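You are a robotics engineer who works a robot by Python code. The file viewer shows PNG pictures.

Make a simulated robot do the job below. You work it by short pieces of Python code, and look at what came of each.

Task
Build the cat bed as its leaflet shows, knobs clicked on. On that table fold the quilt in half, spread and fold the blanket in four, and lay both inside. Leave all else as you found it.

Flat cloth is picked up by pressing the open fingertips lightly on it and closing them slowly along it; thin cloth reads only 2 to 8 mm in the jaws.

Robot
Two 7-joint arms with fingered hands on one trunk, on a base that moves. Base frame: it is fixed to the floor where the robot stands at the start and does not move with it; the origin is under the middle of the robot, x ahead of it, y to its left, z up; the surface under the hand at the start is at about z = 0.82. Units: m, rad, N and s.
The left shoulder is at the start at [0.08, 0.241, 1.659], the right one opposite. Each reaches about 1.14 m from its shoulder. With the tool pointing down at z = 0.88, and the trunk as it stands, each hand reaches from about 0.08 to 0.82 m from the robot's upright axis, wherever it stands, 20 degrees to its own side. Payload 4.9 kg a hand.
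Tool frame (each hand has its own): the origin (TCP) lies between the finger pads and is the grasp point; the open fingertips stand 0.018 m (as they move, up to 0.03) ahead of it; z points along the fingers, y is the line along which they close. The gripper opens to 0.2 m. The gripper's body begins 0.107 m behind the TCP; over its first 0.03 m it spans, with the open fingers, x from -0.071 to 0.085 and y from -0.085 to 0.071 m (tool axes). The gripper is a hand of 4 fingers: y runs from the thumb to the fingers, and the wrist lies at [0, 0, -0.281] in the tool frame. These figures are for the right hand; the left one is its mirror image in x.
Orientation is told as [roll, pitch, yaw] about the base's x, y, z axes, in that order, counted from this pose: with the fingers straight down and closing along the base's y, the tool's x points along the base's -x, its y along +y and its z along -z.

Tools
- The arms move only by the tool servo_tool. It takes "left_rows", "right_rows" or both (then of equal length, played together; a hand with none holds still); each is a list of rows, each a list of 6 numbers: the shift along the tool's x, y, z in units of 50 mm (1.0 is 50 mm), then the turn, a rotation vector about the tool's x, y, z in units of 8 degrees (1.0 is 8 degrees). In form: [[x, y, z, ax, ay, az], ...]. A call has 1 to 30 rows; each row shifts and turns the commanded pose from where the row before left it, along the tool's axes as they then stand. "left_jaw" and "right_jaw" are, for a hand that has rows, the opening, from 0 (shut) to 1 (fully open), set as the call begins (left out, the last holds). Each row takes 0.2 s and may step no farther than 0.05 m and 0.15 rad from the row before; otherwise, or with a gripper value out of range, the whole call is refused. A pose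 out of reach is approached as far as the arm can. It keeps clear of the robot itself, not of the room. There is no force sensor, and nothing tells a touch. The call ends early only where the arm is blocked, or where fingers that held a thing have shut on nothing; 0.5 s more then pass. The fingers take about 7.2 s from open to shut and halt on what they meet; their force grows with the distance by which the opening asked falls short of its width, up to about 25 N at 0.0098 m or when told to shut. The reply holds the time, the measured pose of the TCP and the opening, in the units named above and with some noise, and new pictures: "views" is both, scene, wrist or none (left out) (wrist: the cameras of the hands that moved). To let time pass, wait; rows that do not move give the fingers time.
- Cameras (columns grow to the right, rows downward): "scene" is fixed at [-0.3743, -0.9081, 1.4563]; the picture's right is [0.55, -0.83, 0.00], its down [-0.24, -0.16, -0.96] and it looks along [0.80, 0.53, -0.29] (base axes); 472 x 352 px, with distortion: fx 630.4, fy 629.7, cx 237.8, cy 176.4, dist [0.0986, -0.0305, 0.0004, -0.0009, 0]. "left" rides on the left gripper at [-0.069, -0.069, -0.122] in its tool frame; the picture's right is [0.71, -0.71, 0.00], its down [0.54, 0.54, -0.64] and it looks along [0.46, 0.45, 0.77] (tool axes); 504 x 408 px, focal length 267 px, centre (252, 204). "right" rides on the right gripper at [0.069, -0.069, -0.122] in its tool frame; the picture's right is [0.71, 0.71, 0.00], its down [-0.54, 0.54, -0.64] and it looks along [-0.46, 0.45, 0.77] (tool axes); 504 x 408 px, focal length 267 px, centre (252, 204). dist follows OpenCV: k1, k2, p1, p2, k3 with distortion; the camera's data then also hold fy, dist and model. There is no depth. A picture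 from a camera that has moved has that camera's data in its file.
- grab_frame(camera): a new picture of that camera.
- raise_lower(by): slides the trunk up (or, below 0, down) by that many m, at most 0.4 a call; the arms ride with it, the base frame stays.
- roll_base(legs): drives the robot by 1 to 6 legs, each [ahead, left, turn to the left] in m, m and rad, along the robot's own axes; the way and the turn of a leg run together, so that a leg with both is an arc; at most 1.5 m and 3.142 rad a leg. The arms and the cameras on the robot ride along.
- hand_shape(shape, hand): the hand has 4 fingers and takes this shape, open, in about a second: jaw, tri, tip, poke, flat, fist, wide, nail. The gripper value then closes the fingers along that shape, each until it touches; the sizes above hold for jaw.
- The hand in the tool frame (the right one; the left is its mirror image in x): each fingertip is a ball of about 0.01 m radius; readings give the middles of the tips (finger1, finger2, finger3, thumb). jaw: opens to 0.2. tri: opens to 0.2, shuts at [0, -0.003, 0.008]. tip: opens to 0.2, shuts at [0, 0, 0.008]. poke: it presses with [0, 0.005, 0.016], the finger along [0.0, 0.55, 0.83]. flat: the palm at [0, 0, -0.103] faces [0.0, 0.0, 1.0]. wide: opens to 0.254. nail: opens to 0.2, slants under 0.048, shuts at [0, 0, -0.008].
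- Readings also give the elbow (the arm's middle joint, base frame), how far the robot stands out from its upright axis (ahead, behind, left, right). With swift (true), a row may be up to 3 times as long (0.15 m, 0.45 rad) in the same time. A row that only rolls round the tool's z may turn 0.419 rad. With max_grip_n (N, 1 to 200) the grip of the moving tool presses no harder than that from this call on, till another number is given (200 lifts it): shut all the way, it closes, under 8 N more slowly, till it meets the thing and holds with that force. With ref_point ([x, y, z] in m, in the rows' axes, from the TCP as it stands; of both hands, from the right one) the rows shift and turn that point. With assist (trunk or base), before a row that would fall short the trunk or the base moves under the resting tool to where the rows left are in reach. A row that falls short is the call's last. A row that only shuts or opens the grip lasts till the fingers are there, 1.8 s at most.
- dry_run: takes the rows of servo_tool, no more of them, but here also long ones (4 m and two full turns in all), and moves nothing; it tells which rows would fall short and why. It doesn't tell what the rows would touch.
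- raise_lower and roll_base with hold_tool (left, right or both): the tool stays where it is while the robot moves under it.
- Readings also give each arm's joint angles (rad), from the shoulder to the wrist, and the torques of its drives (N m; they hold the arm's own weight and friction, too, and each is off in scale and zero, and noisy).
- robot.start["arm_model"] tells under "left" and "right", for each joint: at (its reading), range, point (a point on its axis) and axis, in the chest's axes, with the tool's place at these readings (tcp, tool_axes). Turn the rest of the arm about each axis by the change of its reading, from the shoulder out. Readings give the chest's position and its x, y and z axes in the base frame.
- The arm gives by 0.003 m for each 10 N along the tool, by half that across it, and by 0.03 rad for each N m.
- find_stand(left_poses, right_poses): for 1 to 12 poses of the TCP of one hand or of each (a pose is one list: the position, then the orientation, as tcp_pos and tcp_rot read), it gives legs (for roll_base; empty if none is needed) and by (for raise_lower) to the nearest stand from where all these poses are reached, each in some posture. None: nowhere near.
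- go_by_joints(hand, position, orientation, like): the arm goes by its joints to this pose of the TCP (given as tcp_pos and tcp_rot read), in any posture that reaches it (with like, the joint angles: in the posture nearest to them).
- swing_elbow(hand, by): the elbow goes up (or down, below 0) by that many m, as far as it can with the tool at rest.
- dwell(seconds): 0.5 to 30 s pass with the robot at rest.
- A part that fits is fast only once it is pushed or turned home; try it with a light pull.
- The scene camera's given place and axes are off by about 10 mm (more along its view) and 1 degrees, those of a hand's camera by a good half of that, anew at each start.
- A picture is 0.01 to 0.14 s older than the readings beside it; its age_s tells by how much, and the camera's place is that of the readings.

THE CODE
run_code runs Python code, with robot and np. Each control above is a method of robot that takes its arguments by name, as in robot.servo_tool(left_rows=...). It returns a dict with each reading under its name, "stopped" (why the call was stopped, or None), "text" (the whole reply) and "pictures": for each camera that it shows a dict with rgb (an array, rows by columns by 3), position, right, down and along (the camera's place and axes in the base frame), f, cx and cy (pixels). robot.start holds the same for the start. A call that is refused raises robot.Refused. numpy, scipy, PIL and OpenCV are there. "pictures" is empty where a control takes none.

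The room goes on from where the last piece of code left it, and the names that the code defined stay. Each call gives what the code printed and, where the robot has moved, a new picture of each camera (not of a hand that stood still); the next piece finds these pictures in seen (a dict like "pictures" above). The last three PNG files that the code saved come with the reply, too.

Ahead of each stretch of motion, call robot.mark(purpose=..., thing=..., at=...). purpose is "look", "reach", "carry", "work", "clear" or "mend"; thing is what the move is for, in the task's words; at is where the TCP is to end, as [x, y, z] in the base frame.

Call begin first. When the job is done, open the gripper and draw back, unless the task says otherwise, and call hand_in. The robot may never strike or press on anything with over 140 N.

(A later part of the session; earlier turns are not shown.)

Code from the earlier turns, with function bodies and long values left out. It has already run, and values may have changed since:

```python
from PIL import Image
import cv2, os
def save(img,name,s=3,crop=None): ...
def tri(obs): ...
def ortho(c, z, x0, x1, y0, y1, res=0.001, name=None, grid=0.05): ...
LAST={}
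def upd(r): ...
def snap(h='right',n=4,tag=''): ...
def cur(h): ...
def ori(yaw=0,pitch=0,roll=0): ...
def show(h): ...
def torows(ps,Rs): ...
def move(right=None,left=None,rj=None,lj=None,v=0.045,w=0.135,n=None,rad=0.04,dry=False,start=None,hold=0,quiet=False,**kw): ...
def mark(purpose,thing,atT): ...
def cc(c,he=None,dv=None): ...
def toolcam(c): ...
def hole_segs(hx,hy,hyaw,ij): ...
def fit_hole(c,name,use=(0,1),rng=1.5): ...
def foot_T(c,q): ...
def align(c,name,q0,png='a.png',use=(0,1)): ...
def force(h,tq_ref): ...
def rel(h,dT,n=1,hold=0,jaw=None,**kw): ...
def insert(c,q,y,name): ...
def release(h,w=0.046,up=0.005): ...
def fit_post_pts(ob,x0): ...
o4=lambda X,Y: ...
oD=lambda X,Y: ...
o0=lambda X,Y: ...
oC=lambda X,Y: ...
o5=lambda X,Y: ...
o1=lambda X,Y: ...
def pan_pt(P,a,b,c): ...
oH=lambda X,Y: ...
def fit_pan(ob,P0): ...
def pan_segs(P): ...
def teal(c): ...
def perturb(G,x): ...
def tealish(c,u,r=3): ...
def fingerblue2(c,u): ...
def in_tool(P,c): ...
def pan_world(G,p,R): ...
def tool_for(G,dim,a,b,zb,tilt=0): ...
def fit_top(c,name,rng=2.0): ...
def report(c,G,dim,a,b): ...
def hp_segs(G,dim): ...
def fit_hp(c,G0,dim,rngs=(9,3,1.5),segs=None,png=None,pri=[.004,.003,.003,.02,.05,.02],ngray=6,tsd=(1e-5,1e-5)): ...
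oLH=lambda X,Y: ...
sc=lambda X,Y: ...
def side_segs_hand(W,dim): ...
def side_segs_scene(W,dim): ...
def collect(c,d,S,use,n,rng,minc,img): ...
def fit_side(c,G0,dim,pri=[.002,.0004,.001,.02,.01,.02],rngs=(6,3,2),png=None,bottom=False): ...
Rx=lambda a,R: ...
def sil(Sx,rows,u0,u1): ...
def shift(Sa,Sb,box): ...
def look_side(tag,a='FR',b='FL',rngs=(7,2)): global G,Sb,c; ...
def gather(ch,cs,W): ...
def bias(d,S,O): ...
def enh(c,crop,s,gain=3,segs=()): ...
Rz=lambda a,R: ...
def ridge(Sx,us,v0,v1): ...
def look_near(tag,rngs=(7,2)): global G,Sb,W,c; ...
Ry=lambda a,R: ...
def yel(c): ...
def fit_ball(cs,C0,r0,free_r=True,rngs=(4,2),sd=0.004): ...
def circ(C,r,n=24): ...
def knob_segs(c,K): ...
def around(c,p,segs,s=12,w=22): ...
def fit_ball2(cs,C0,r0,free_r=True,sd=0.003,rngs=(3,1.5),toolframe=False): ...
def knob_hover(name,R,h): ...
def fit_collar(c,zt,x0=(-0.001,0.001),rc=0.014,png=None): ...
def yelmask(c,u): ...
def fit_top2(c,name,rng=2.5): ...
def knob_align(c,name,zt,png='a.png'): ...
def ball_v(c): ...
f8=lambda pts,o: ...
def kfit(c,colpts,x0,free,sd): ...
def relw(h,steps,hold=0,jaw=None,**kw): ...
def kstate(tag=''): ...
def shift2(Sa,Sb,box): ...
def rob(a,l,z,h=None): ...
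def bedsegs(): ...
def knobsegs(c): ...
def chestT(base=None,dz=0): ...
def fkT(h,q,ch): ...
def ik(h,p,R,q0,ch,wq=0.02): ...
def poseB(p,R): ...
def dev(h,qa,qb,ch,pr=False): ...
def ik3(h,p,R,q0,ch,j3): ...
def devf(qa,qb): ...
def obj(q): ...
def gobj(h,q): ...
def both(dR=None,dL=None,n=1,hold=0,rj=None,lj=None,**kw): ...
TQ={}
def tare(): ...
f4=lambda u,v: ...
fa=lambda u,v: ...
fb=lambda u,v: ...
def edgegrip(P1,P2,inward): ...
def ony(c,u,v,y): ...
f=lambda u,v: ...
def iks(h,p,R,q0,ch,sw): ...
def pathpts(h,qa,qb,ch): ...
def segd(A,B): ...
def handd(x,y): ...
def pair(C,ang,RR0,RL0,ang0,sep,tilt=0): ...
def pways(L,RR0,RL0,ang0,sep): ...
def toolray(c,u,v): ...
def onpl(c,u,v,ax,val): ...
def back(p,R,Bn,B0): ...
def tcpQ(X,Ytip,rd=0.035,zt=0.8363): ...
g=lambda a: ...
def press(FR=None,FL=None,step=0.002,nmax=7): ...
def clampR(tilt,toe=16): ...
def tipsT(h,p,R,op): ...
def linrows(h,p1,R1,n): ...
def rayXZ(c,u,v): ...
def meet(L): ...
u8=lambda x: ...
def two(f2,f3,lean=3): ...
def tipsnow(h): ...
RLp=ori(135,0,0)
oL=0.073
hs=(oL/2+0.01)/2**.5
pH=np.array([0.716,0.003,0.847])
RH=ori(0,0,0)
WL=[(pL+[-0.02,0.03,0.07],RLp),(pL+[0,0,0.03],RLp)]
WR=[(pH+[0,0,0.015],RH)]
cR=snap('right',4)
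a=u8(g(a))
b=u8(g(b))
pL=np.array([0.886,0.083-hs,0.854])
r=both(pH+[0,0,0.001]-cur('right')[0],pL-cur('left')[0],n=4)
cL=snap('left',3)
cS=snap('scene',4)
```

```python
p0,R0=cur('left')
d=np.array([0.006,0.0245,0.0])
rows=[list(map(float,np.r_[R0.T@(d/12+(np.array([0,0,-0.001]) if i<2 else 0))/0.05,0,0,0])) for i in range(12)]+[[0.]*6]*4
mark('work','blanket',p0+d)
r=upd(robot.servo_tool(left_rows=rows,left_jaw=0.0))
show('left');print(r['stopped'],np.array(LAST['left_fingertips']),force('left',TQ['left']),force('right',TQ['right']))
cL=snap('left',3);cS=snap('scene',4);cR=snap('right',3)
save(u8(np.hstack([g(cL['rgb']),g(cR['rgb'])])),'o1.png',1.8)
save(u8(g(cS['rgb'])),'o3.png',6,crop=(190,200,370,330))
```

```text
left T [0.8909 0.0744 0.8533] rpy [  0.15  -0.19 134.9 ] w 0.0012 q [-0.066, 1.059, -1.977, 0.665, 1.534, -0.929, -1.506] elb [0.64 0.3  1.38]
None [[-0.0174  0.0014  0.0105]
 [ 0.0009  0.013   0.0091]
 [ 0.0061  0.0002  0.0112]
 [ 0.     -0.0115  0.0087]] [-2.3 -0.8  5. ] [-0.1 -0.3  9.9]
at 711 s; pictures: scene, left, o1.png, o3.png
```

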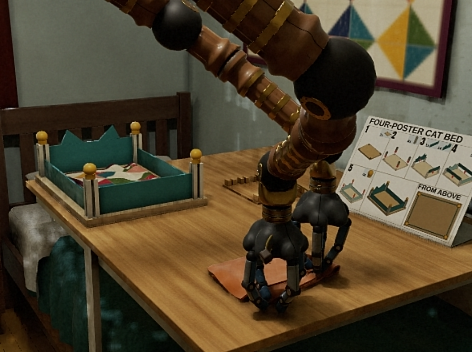

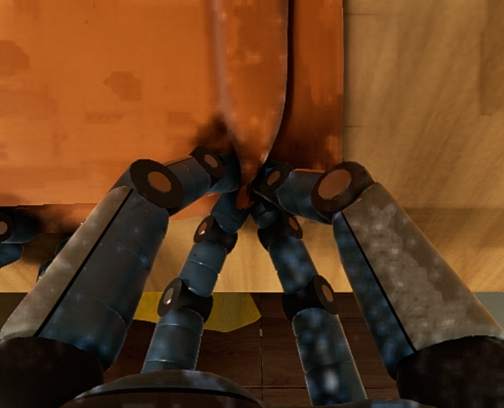

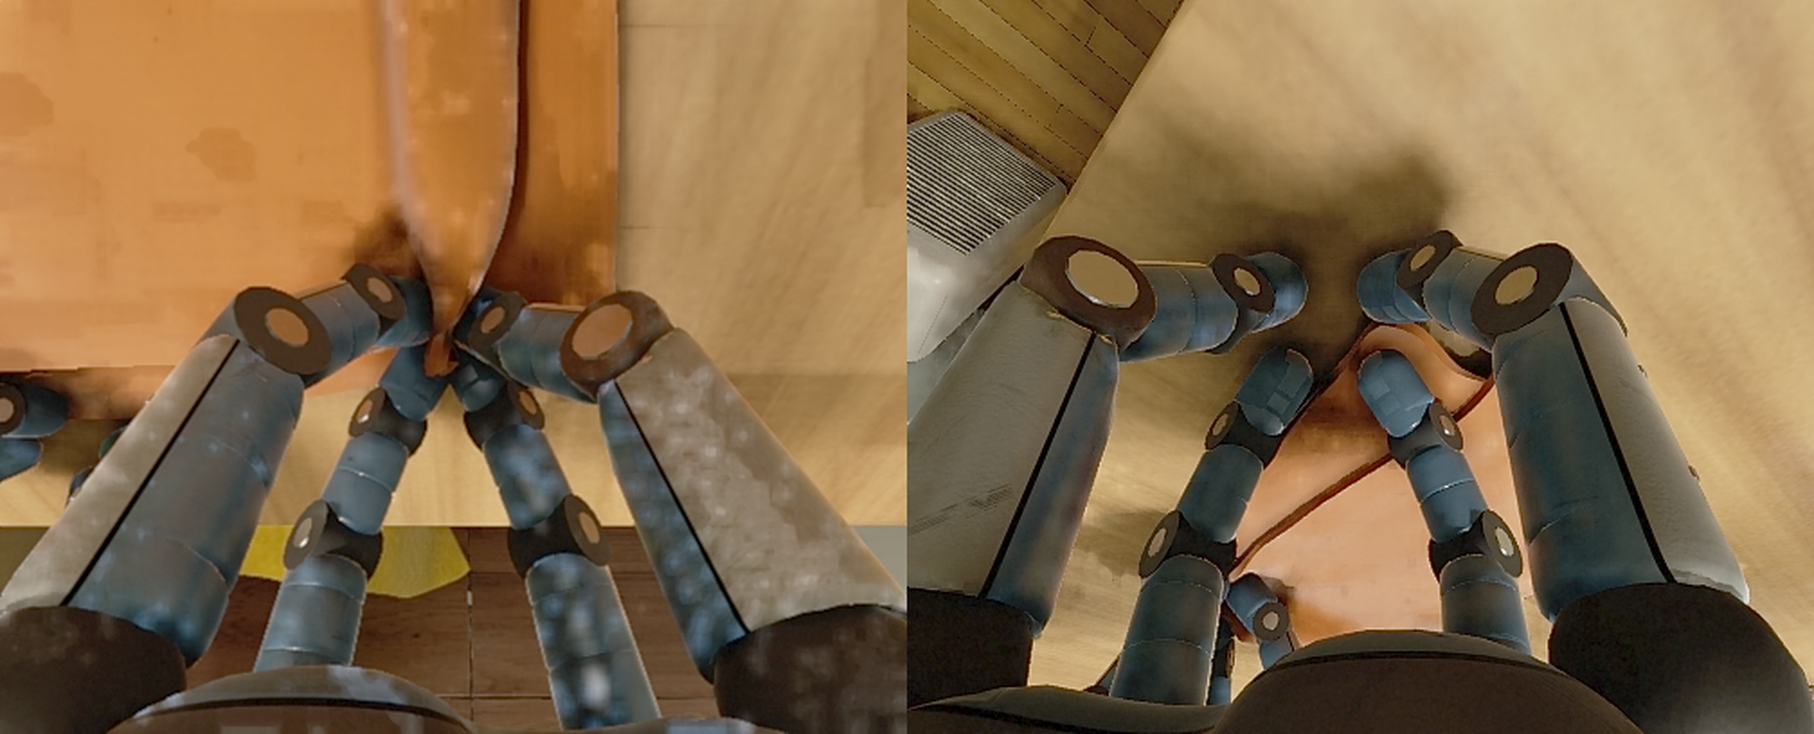

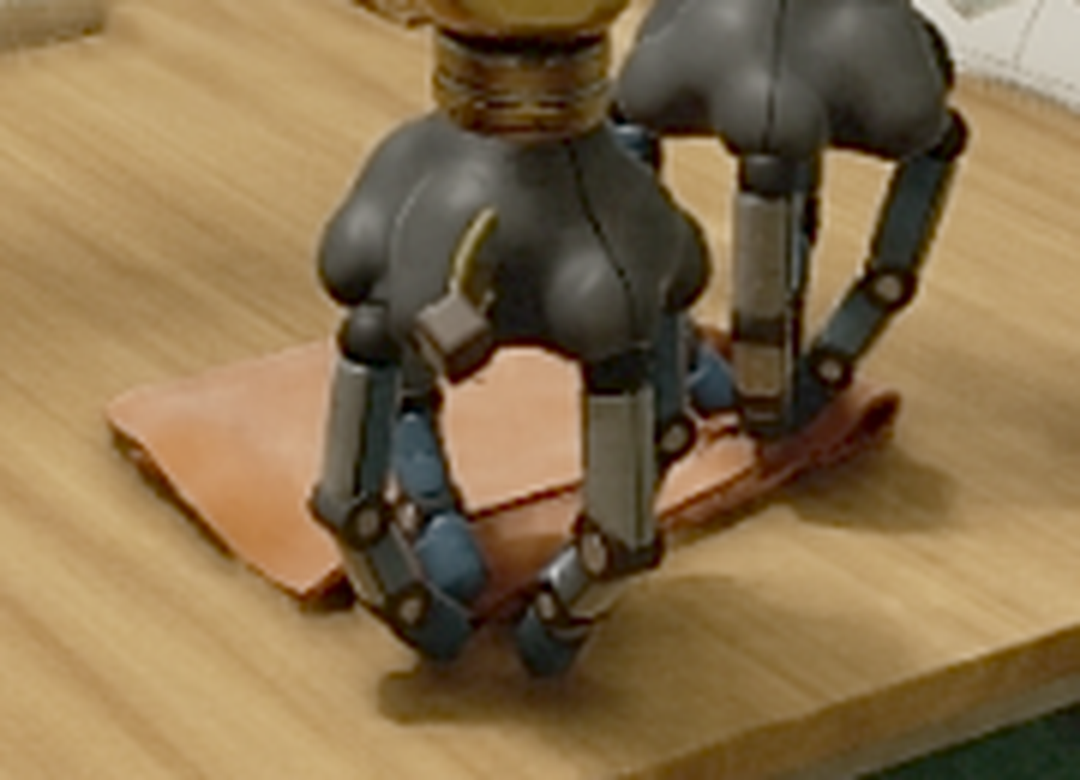

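```python
p0,R0=cur('left')
mark('work','blanket',p0+[0.025,-0.003,0.012])
r=both(None,[0.005,0,0.010],n=1); 
r=both(None,[0.020,-0.003,0.002],n=4)
print(force('right',TQ['right']))
cL=snap('left',3);cS=snap('scene',4);cR=snap('right',3)
save(u8(np.hstack([g(cL['rgb']),g(cR['rgb'])])),'o1.png',1.8)
save(u8(g(cS['rgb'])),'o3.png',6,crop=(190,200,370,330))
```

```text
left [0.8956 0.075  0.8616] w 0.0016 F [-2.4 -0.9  0.1] tipz [0.0086 0.0092 0.0094 0.0083]
left [0.9138 0.0705 0.8632] w 0.0016 F [-8.5 -2.  -1.1] tipz [0.009  0.0092 0.0094 0.0079]
[ 1.1  0.6 14.9]
at 713 s; pictures: scene, left, o1.png, o3.png
```

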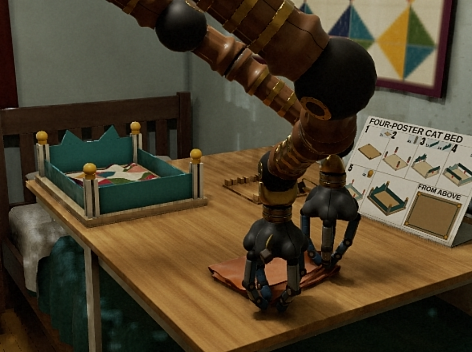

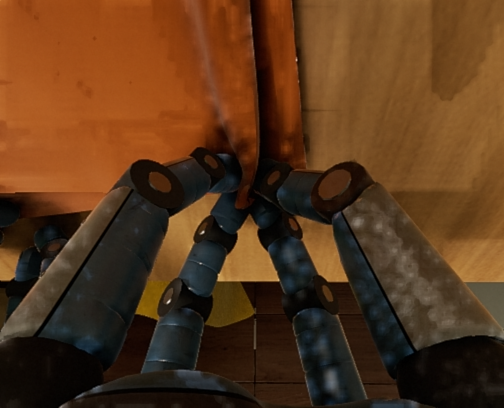

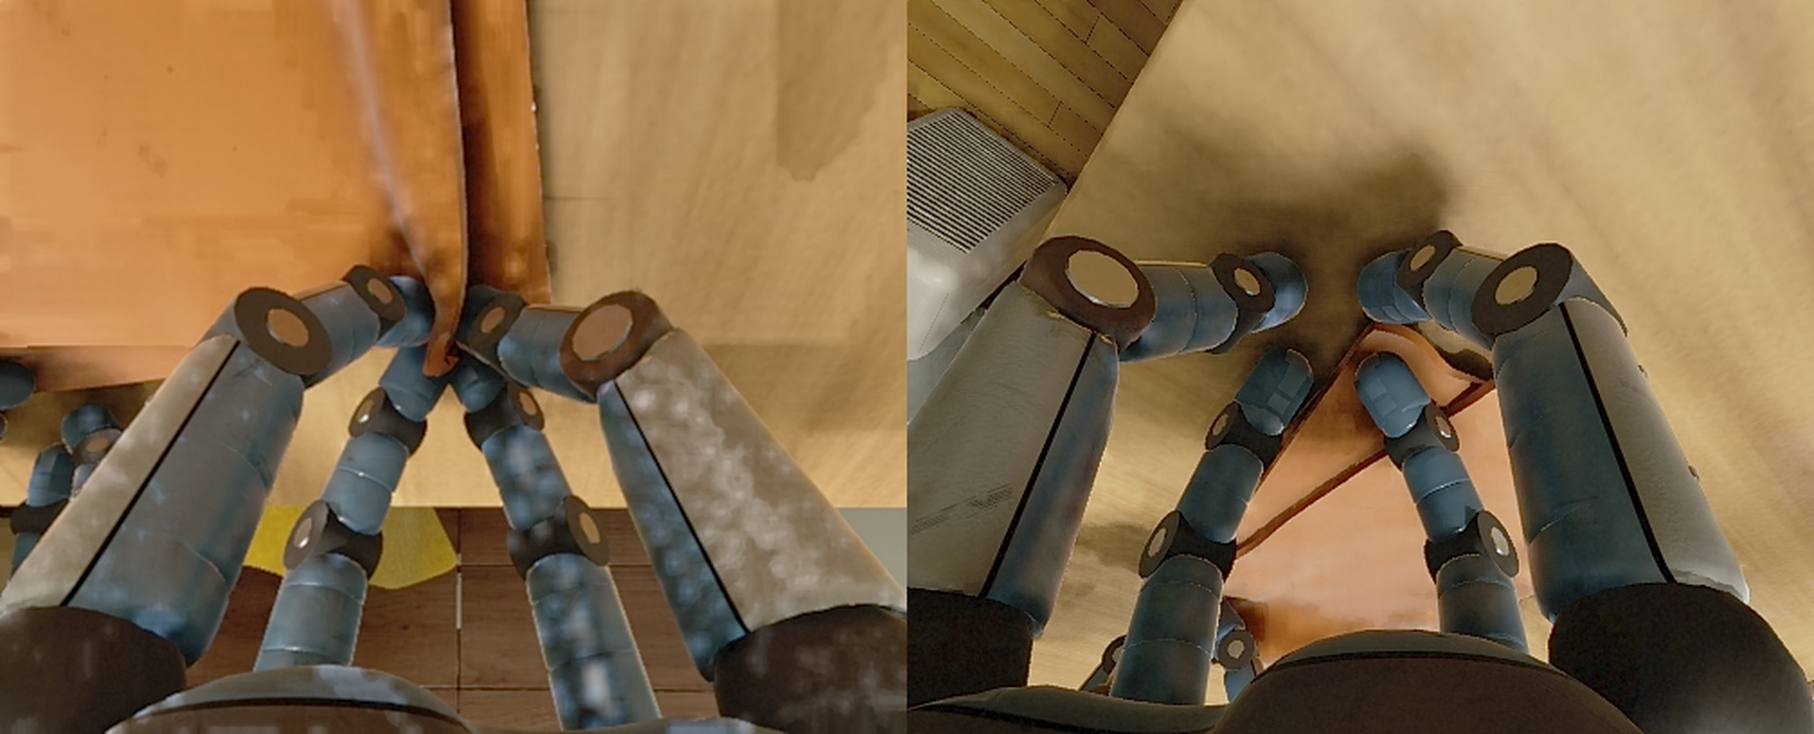

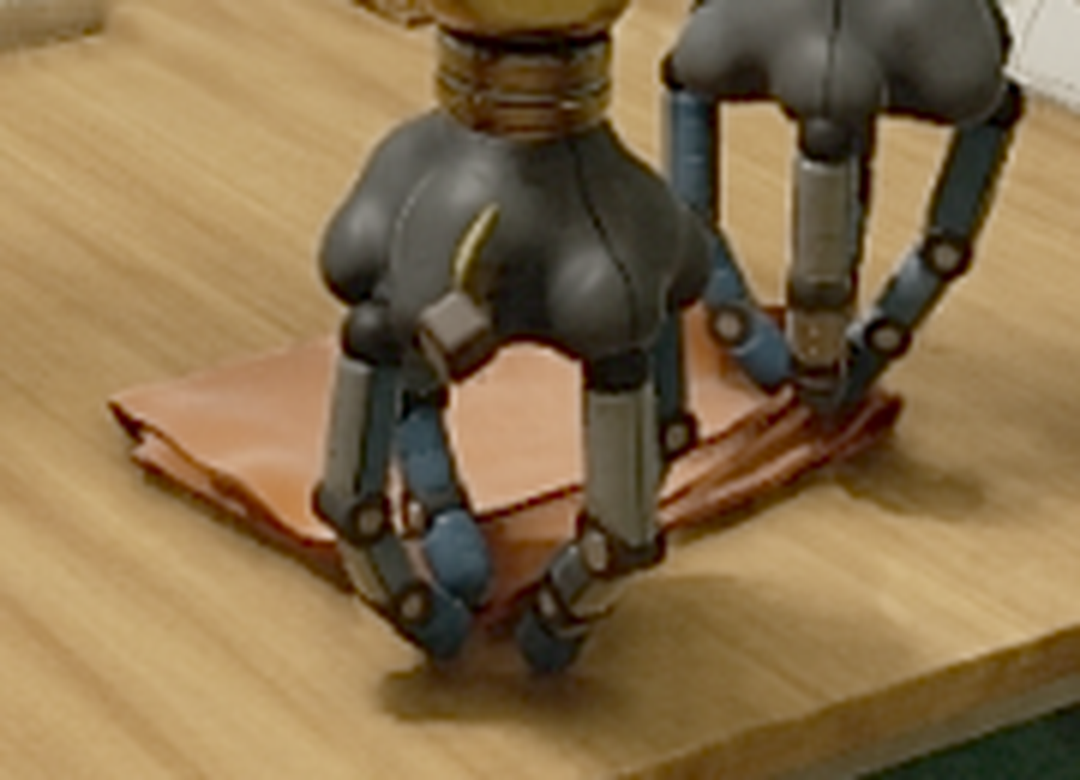

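```python
a=ortho(cc(cR),0.834,0.62,1.0,-0.06,0.28,0.0006,None,0.05)
b=ortho(cc(cS),0.834,0.62,1.0,-0.06,0.28,0.0006,None,0.05)
Image.fromarray(u8(np.hstack([g(a),g(b)]))).save('o1.png')
save(u8(g(snap('scene',8)['rgb'])),'o3.png',14,crop=(200,250,280,315))
```

```text
at 713 s; pictures: o1.png, o3.png
```

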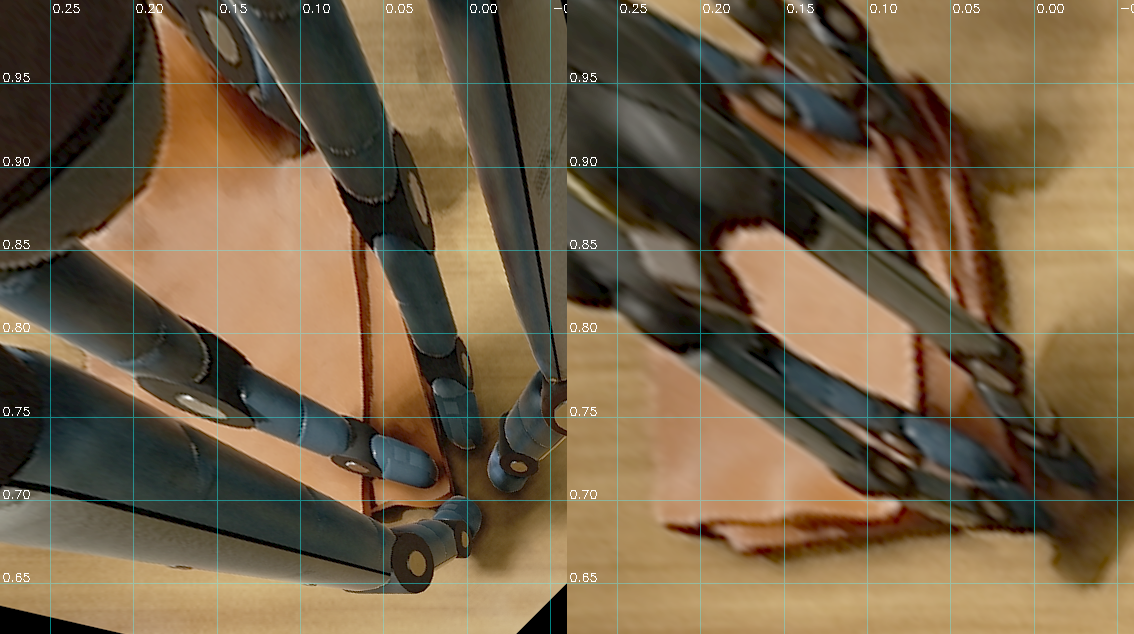

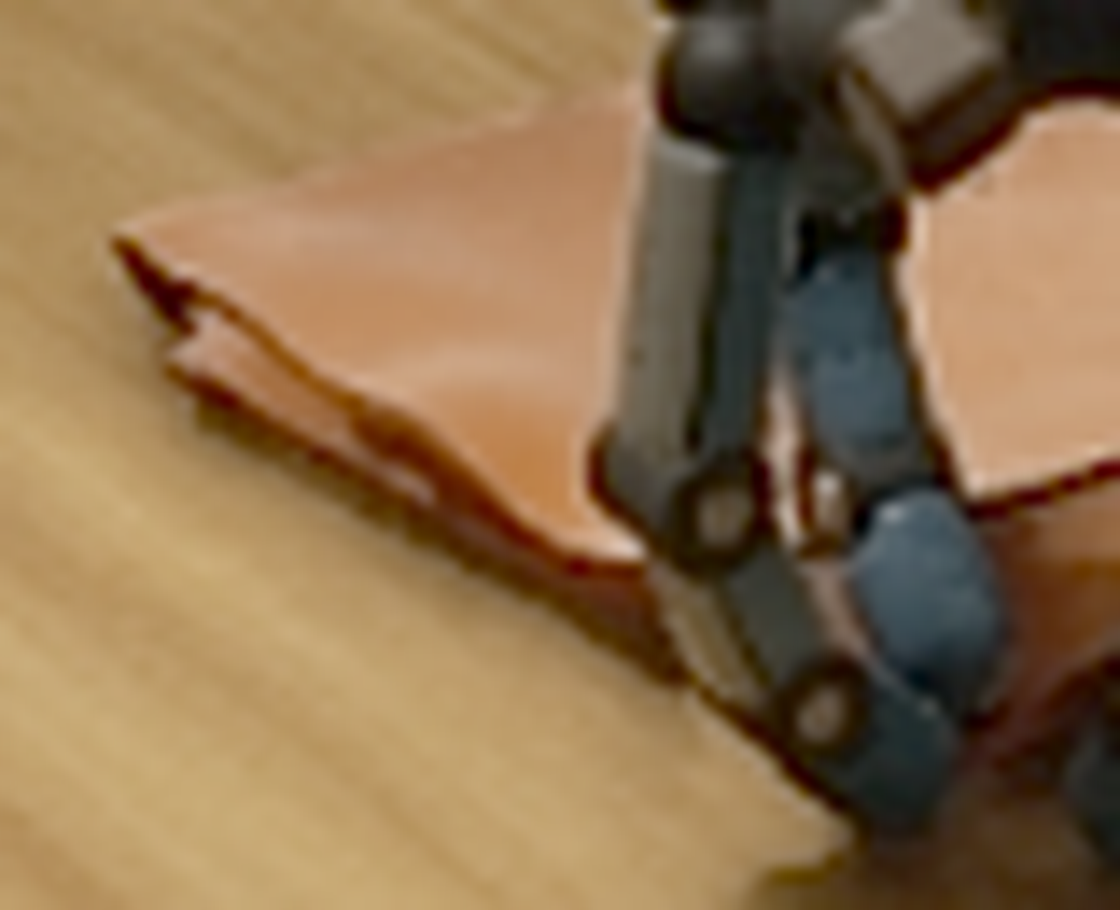

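```python
p0,R0=cur('left')
mark('clear','blanket',p0+[0.035,-0.012,0.03])
rows=[list(map(float,np.r_[R0.T@np.array(d)/0.05,0,0,0])) for d in [[-0.002,0,-0.002],[0,0,0]]+[[0.003,-0.002,0]]*6+[[0.006,0,0.002],[0.006,0,0.008],[0.003,0,0.02]]]
r=upd(robot.servo_tool(left_rows=rows,left_jaw=0.04/0.2))
show('left');print(r['stopped'],force('right',TQ['right']))
# to the near end of the crease
RN=Rx(-12,ori(180,0,0))
print(tipsT('left',np.zeros(3),RN,0.04).round(4))
pN=np.array([0.705,0.25,0.885])
W=[(np.array([0.88,0.17,0.915]),ori(150,0,0)),(pN+[0.04,0,0.015],RN),(pN,RN)]
r=move(left=W,dry=True)
if 'every row' in r['text']:
    mark('reach','blanket',pN)
    move(left=W,v=0.035)
cR=snap('right',4);cS=snap('scene',6);cL=snap('left',4)
a=ortho(cc(cR),0.834,0.62,1.0,-0.06,0.30,0.0006,None,0.05)
b=ortho(cc(cL),0.832,0.62,1.0,-0.06,0.30,0.0006,None,0.05)
Image.fromarray(u8(np.hstack([g(a),g(b)]))).save('o1.png')
save(u8(g(cL['rgb'])),'o2.png',2)
save(u8(g(cS['rgb'])),'o3.png',6,crop=(180,200,360,330))
```

```text
left T [0.926  0.0642 0.8612] rpy [  0.14  -0.09 134.86] w 0.0406 q [-0.326, 1.018, -1.916, 0.169, 1.81, -0.967, -1.838] elb [0.6  0.2  1.37]
None [ 1.7 -1.8 14.7]
[[ 0.03   -0.0017 -0.0078]
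 [-0.     -0.031  -0.0016]
 [-0.03   -0.0017 -0.0078]
 [ 0.      0.0277 -0.0141]]
10 rows: every row is in reach
left fingertips at the last pose, as now bent (base frame): [[0.717, -0.038, 0.878], [0.733, -0.076, 0.884], [0.772, -0.061, 0.878], [0.756, -0.022, 0.872]]
left T [0.7029 0.2505 0.8853] rpy [ 12.1    0.24 179.92] w 0.0406 q [0.75, 1.171, -2.318, 1.689, 1.047, -0.754, -0.332] elb [0.58 0.61 1.41]
   rows 12 err mm [-2.1  0.5  0.3] deg [-0.1  -0.24 -0.08] t 718.4
at 718 s; pictures: scene, left, o1.png, o2.png, o3.png
```

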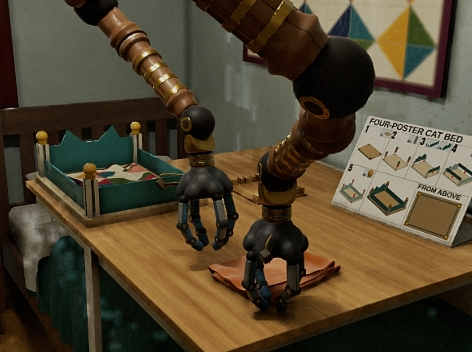

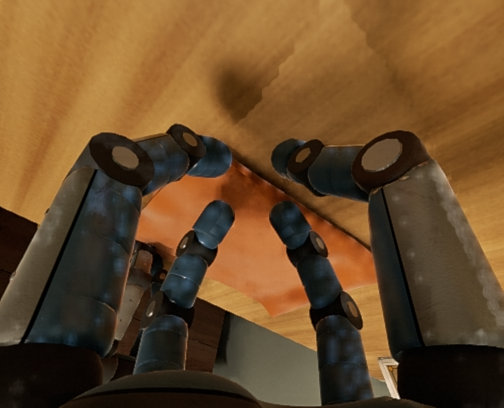

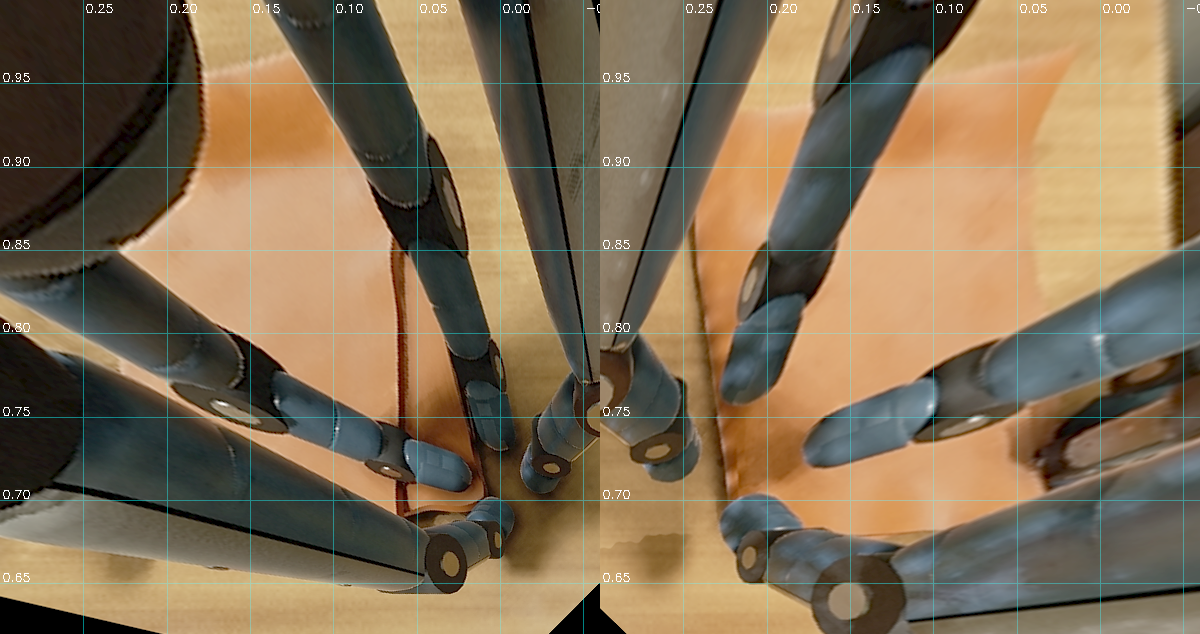

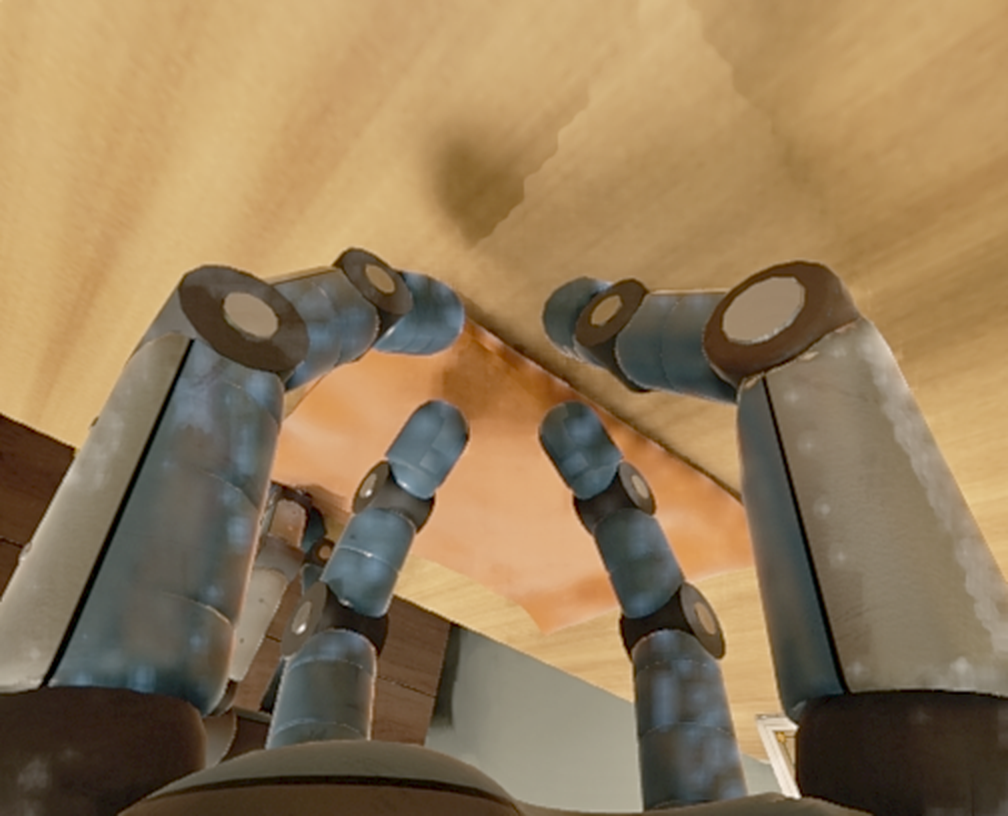

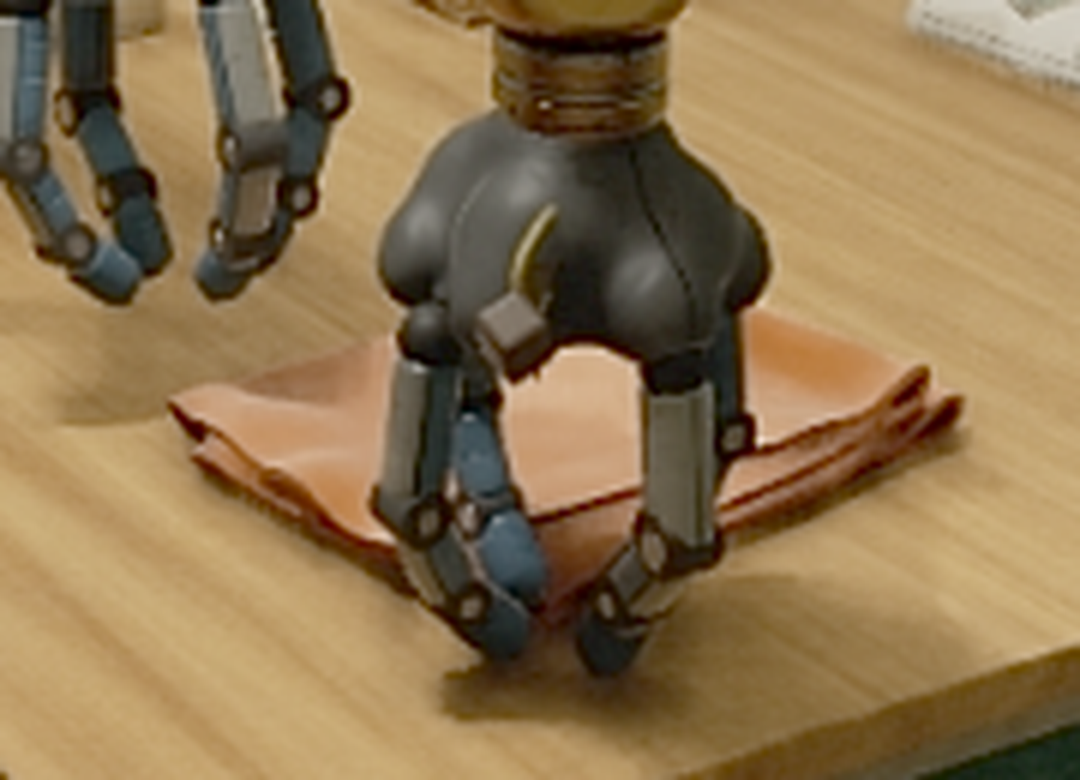

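```python
RN=Rx(-2,ori(229,0,0));tt=tipsT('left',np.zeros(3),RN,0.04);print(tt.round(4))
i2=np.argsort(tt[:,1])[:2];mid=tt[i2].mean(0)
pN=np.array([0.724,0.2205,0.8365])-mid;print(pN,(tt+pN).round(4))
W=[(pN+[0,0,0.015],RN)]
r=move(left=W,dry=True)
if 'every row' in r['text']:
    mark('reach','blanket',pN)
    move(left=W,v=0.03)
cL=snap('left',4)
b=u8(g(ortho(cc(cL),0.830,0.63,0.88,0.05,0.30,0.0004,None,0.05)))
for q in tt+pN: cv2.circle(b,(int((0.30-q[1])/0.0004),int((0.88-q[0])/0.0004)),6,(255,0,0),2)
Image.fromarray(b).save('o1.png')
save(u8(g(cL['rgb'])),'o2.png',2)
```

```text
[[ 0.0197  0.0223 -0.0088]
 [ 0.0226 -0.0199 -0.0073]
 [-0.0197 -0.0229 -0.0072]
 [-0.0226  0.0194 -0.0087]]
[0.72252024 0.24192783 0.8437566 ] [[0.7422 0.2643 0.835 ]
 [0.7452 0.222  0.8364]
 [0.7028 0.219  0.8366]
 [0.6999 0.2613 0.8351]]
9 rows: every row is in reach
left fingertips at the last pose, as now bent (base frame): [[0.732, -0.076, 0.852], [0.772, -0.09, 0.851], [0.786, -0.05, 0.85], [0.746, -0.036, 0.85]]
left T [0.7219 0.2418 0.8587] rpy [   1.2    -1.47 -130.7 ] w 0.0406 q [0.726, 0.969, -2.129, 1.562, 0.906, -1.08, 0.461] elb [0.55 0.57 1.34]
   rows 9 err mm [-0.6 -0.2 -0. ] deg [0.1  0.06 0.31] t 720.7
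at 721 s; pictures: scene, left, o1.png, o2.png
```

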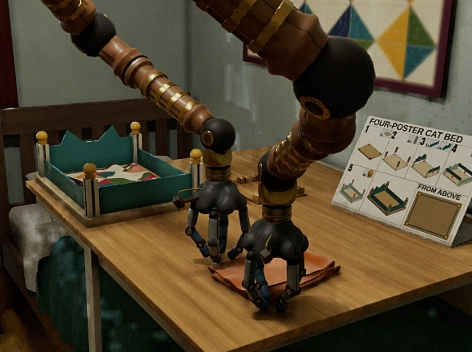

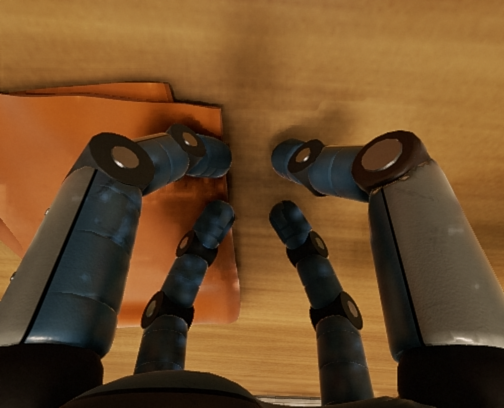

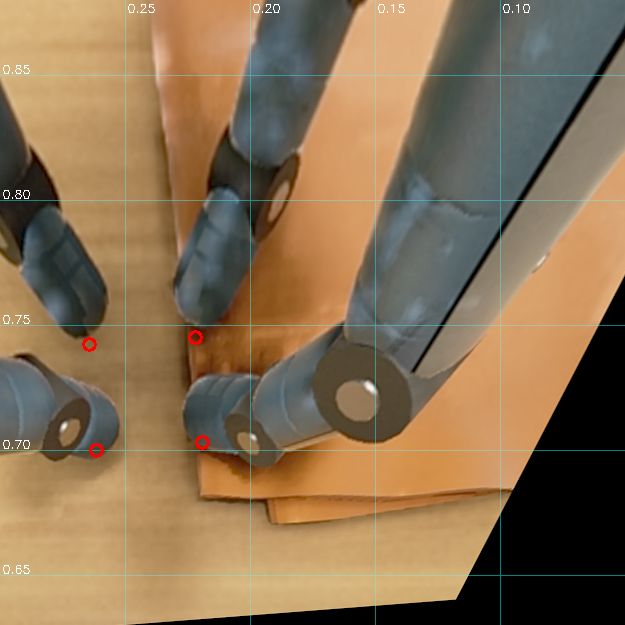

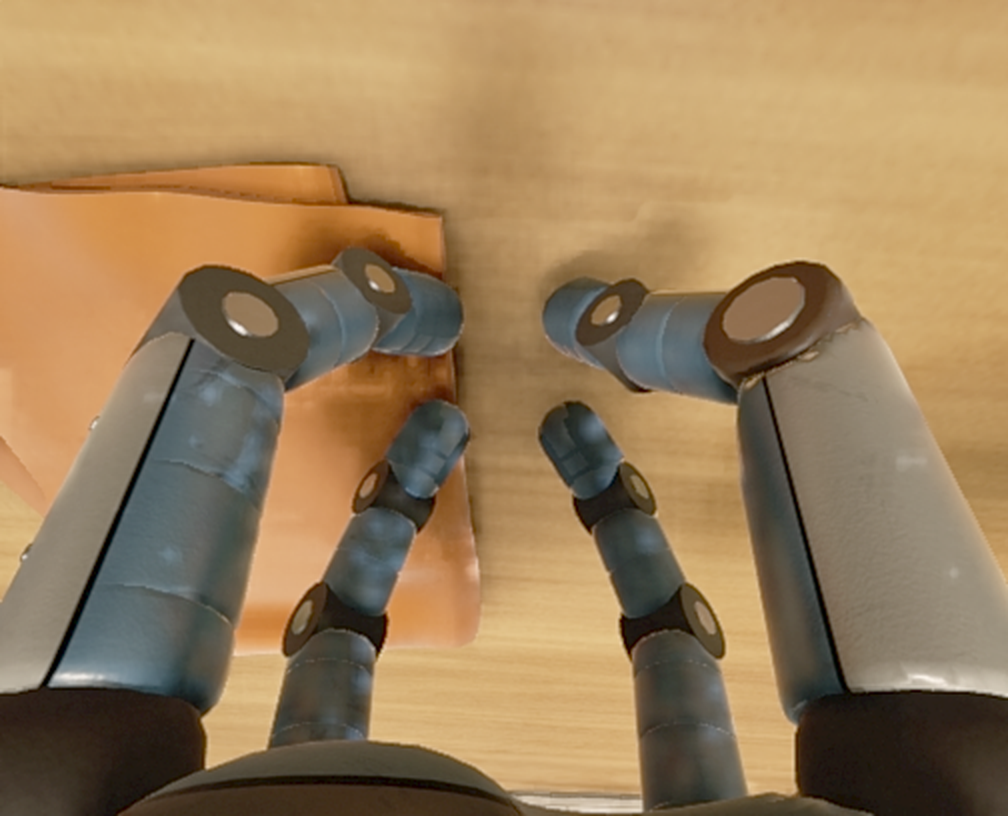

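```python
RN=Rx(2,ori(229,0,0));tt=tipsT('left',np.zeros(3),RN,0.0406);i2=np.argsort(tt[:,1])[:2];mid=tt[i2].mean(0)
pN=np.array([0.718,0.2345,0.8325])-mid
RN2=Rz(5,RN);tt2=tipsT('left',np.zeros(3),RN2,0.0406);pN2=np.array([0.719,0.2125,0.8325])-tt2[i2].mean(0)
print((tt+pN).round(4),(tt2+pN2).round(4))
mark('work','blanket',pN2)
TQ['left']=np.array(LAST['left_joint torques'])
move(left=[(pN+[0,0.002,0.012],RN),(pN,RN)],v=0.012,rad=0.005)
print(force('left',TQ['left']),tipsnow('left').round(4))
move(left=[(pN2,RN2)],n=7)
print(force('left',TQ['left']),force('right',TQ['right']),tipsnow('left').round(4))
cR=snap('right',4);cS=snap('scene',6);cL=snap('left',4)
a=ortho(cc(cR),0.834,0.62,1.0,-0.06,0.30,0.0006,None,0.05)
b=ortho(cc(cL),0.832,0.62,1.0,-0.06,0.30,0.0006,None,0.05)
Image.fromarray(u8(np.hstack([g(a),g(b)]))).save('o1.png')
save(u8(np.hstack([g(cL['rgb']),g(cR['rgb'])])),'o2.png',1.8)
save(u8(g(cS['rgb'])),'o3.png',6,crop=(180,200,360,330))
```

```text
[[0.7364 0.2787 0.834 ]
 [0.7394 0.236  0.8326]
 [0.6966 0.233  0.8324]
 [0.6936 0.2757 0.8339]] [[0.7335 0.2581 0.834 ]
 [0.7402 0.2159 0.8326]
 [0.6978 0.2091 0.8324]
 [0.6911 0.2514 0.8339]]
left T [0.7166 0.2554 0.8406] rpy [  -1.34    1.66 -131.19] w 0.0406 q [0.691, 0.965, -2.159, 1.525, 0.876, -1.101, 0.494] elb [0.56 0.56 1.34]
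   rows 4 err mm [ 0.1 -0.2 -0.7] deg [ 0.13 -0.08 -0.17] t 721.8
[-0.9 -1.1  0.2] [[0.6968 0.233  0.8313]
 [0.7394 0.2354 0.8314]
 [0.7361 0.2787 0.8332]
 [0.6945 0.2755 0.8338]]
left T [0.7162 0.2334 0.8418] rpy [  -1.24    1.45 -125.88] w 0.0406 q [0.667, 0.93, -2.115, 1.511, 0.862, -1.134, 0.583] elb [0.56 0.55 1.33]
   rows 7 err mm [0.6 0.1 0.6] deg [-0.09 -0.02  0.13] t 723.5
[-0.2 -0.1  0.3] [ 0.7 -1.  12.2] [[0.6985 0.2093 0.8327]
 [0.7407 0.2155 0.8327]
 [0.7335 0.2584 0.8343]
 [0.6923 0.2513 0.835 ]]
at 723 s; pictures: scene, left, o1.png, o2.png, o3.png
```

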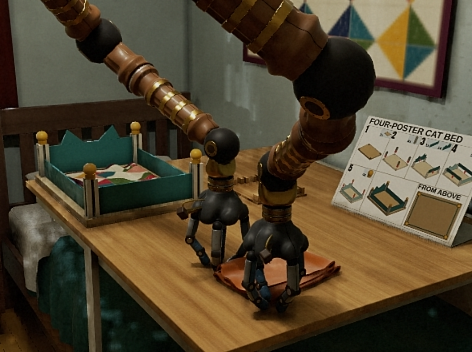

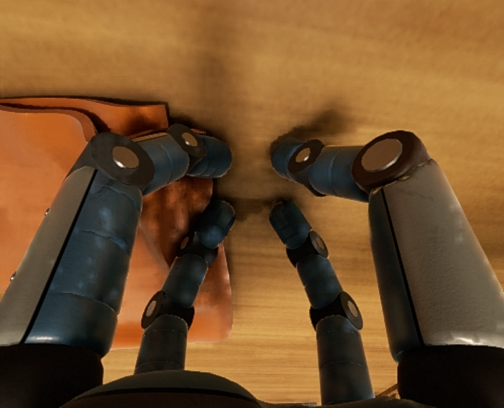

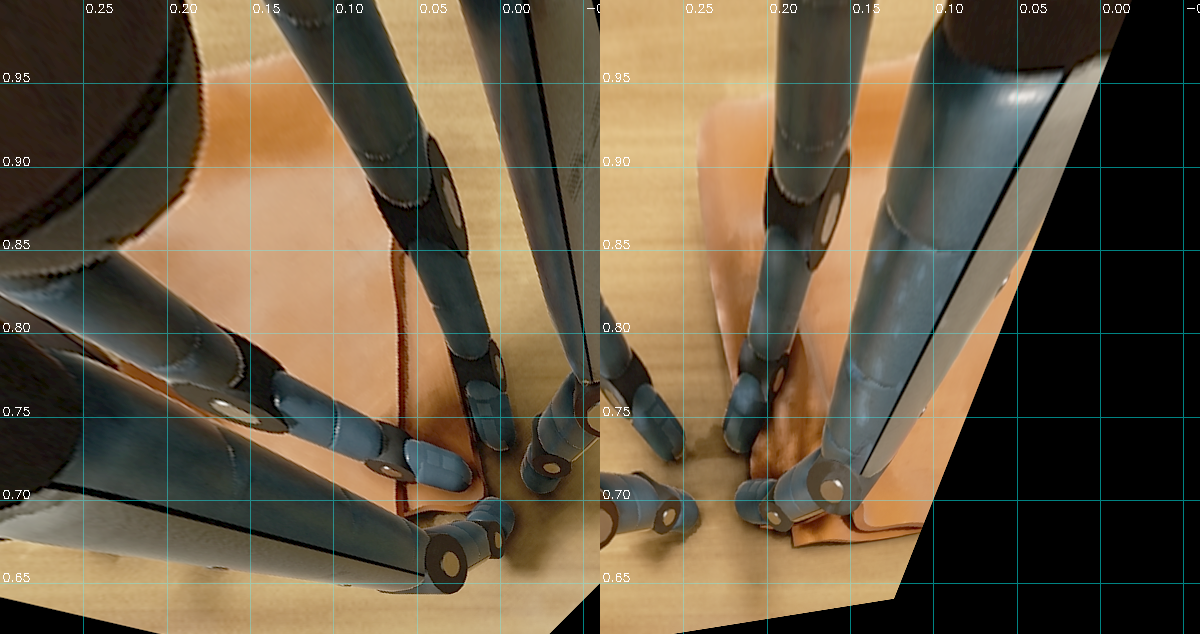

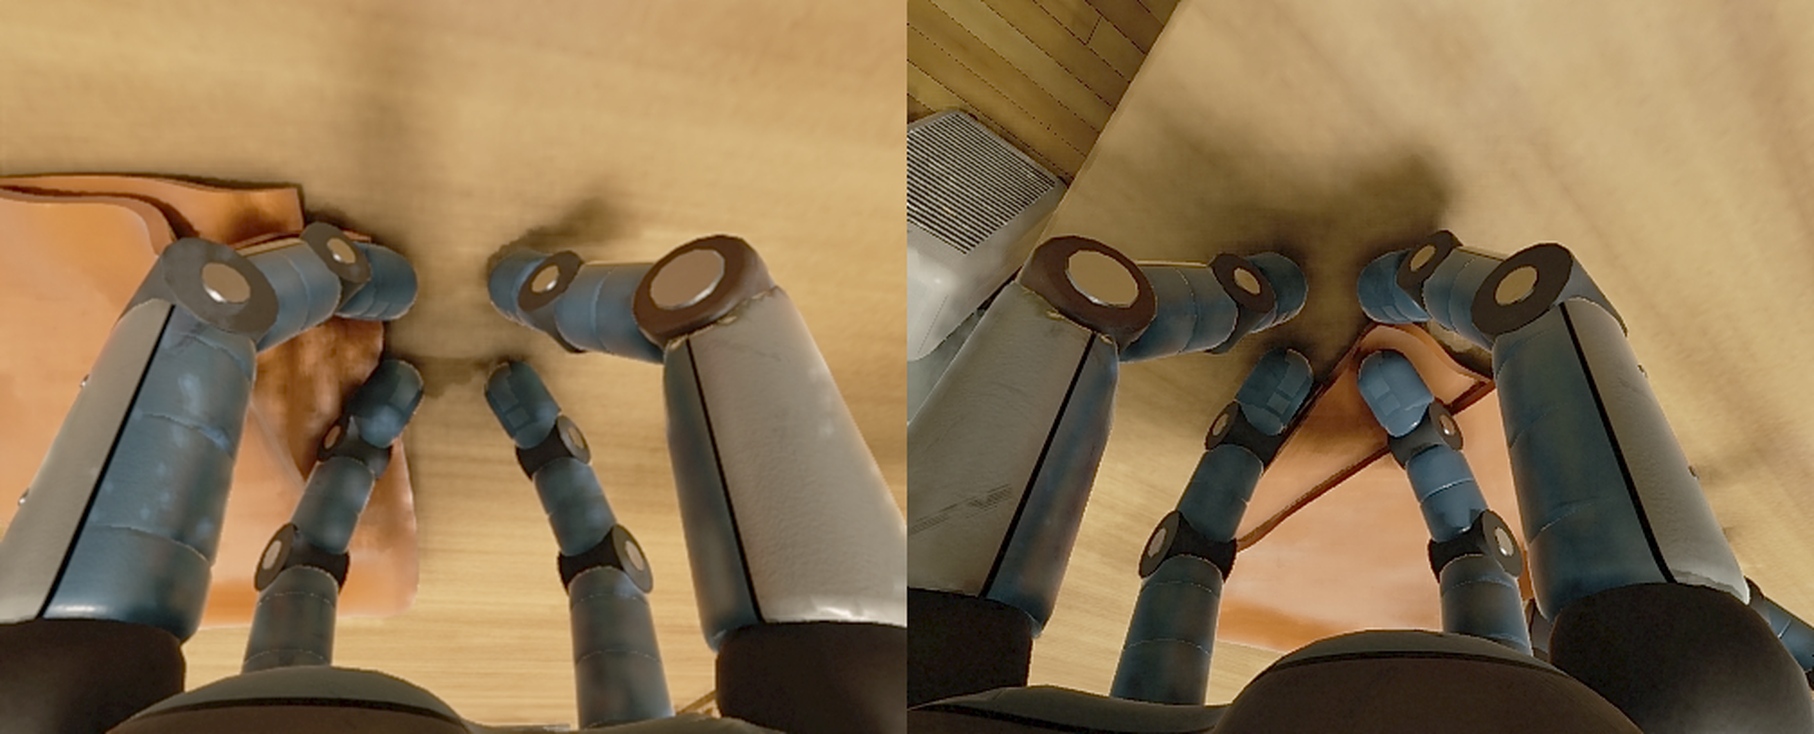

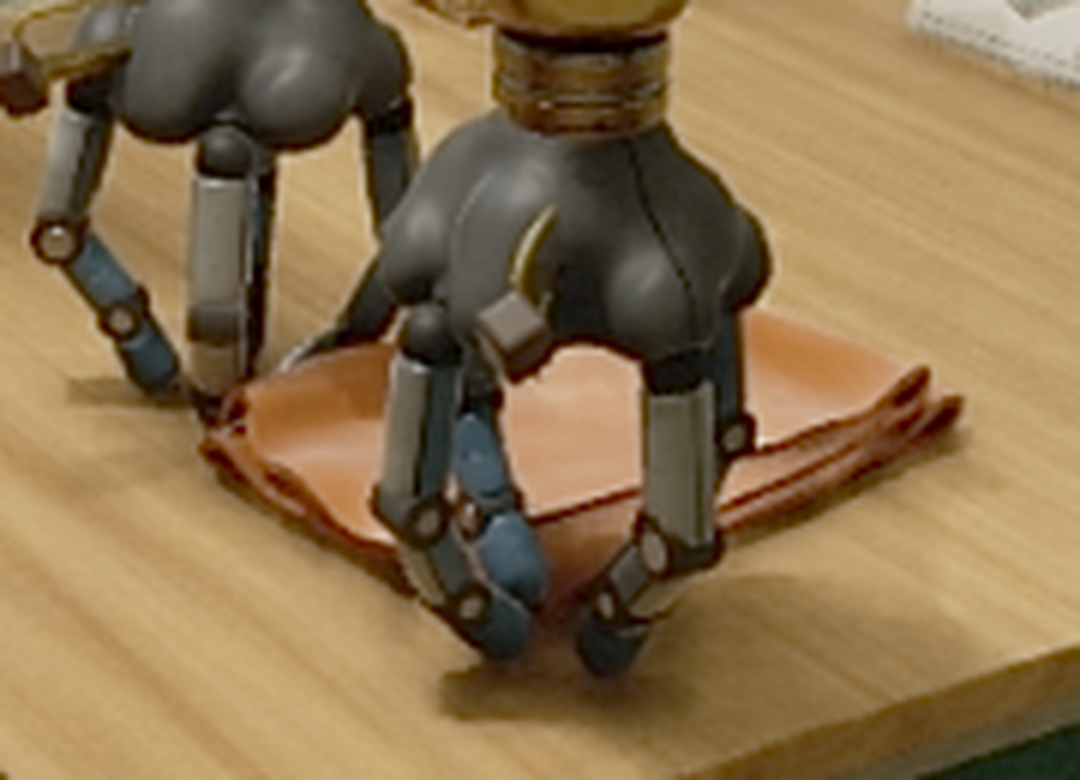

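```python
pl0,Rl0=cur('left');pr0,Rr0=cur('right')
off=pl0-tipsnow('left')[:2].mean(0)
ptsL=[(0.7195,0.2124,0.8327),(0.7195,0.210,0.839),(0.7195,0.204,0.844),(0.7195,0.194,0.8465),(0.7195,0.182,0.8465),(0.7195,0.170,0.846),(0.720,0.158,0.846),(0.720,0.146,0.846),(0.721,0.134,0.846),(0.722,0.122,0.846),(0.723,0.110,0.846),(0.724,0.098,0.846),(0.725,0.086,0.846),(0.726,0.075,0.846),(0.727,0.066,0.846)]
PL=np.array(ptsL)+off;PL[0]=pl0
dr=[(0,0,0)]*5+[(0,0,0.008),(0,-0.003,0.025),(-0.005,-0.018,0.045),(-0.01,-0.036,0.06),(-0.015,-0.052,0.07),(-0.02,-0.066,0.078),(-0.025,-0.08,0.084),(-0.03,-0.092,0.088),(-0.035,-0.102,0.09),(-0.04,-0.11,0.09)]
PR=pr0+np.array(dr);print((PL-PR)[:,1].round(3))
rl=torows(PL,np.array([Rl0]*len(PL)));rr=torows(PR,np.array([Rr0]*len(PR)))
t=robot.dry_run(left_rows=rl,right_rows=rr)['text'];print(t)
if 'every row' in t:
    mark('work','blanket',PL[-1])
    r=upd(robot.servo_tool(left_rows=rl,right_rows=rr));print(r['stopped']);show('left');show('right');print(force('left',TQ['left']))
cR=snap('right',4);cS=snap('scene',6);cL=snap('left',4)
a=ortho(cc(cR),0.834,0.62,1.0,-0.06,0.30,0.0006,None,0.05)
b=ortho(cc(cL),0.832,0.62,1.0,-0.06,0.30,0.0006,None,0.05)
Image.fromarray(u8(np.hstack([g(a),g(b)]))).save('o1.png')
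save(u8(np.hstack([g(cL['rgb']),g(cR['rgb'])])),'o2.png',1.8)
save(u8(g(cS['rgb'])),'o3.png',6,crop=(180,200,360,330))
```

```text
[0.23  0.228 0.222 0.212 0.2   0.188 0.179 0.182 0.188 0.192 0.194 0.196 0.196 0.195 0.194]
every row is in reach
left fingertips at the last pose, as now bent (base frame): [[0.674, -0.22, 0.847], [0.715, -0.23, 0.847], [0.725, -0.189, 0.848], [0.684, -0.179, 0.848]]
right fingertips at the last pose, as now bent (base frame): [[0.555, -0.355, 0.921], [0.589, -0.341, 0.922], [0.601, -0.375, 0.922], [0.568, -0.388, 0.921]]
None
left T [0.7233 0.0878 0.8557] rpy [  -1.21    1.48 -125.91] w 0.0406 q [0.321, 0.881, -1.922, 1.365, 0.895, -1.201, 0.688] elb [0.59 0.43 1.32]
right T [ 0.6763 -0.1068  0.9298] rpy [ 0.14 -0.12 -0.16] w 0.0308 q [0.944, 1.185, -2.278, 1.876, 0.911, -1.089, -0.325] elb [ 0.52 -0.43  1.42]
[-1.5 -0.7 -2. ]
at 728 s; pictures: scene, right, left, o1.png, o2.png, o3.png
```

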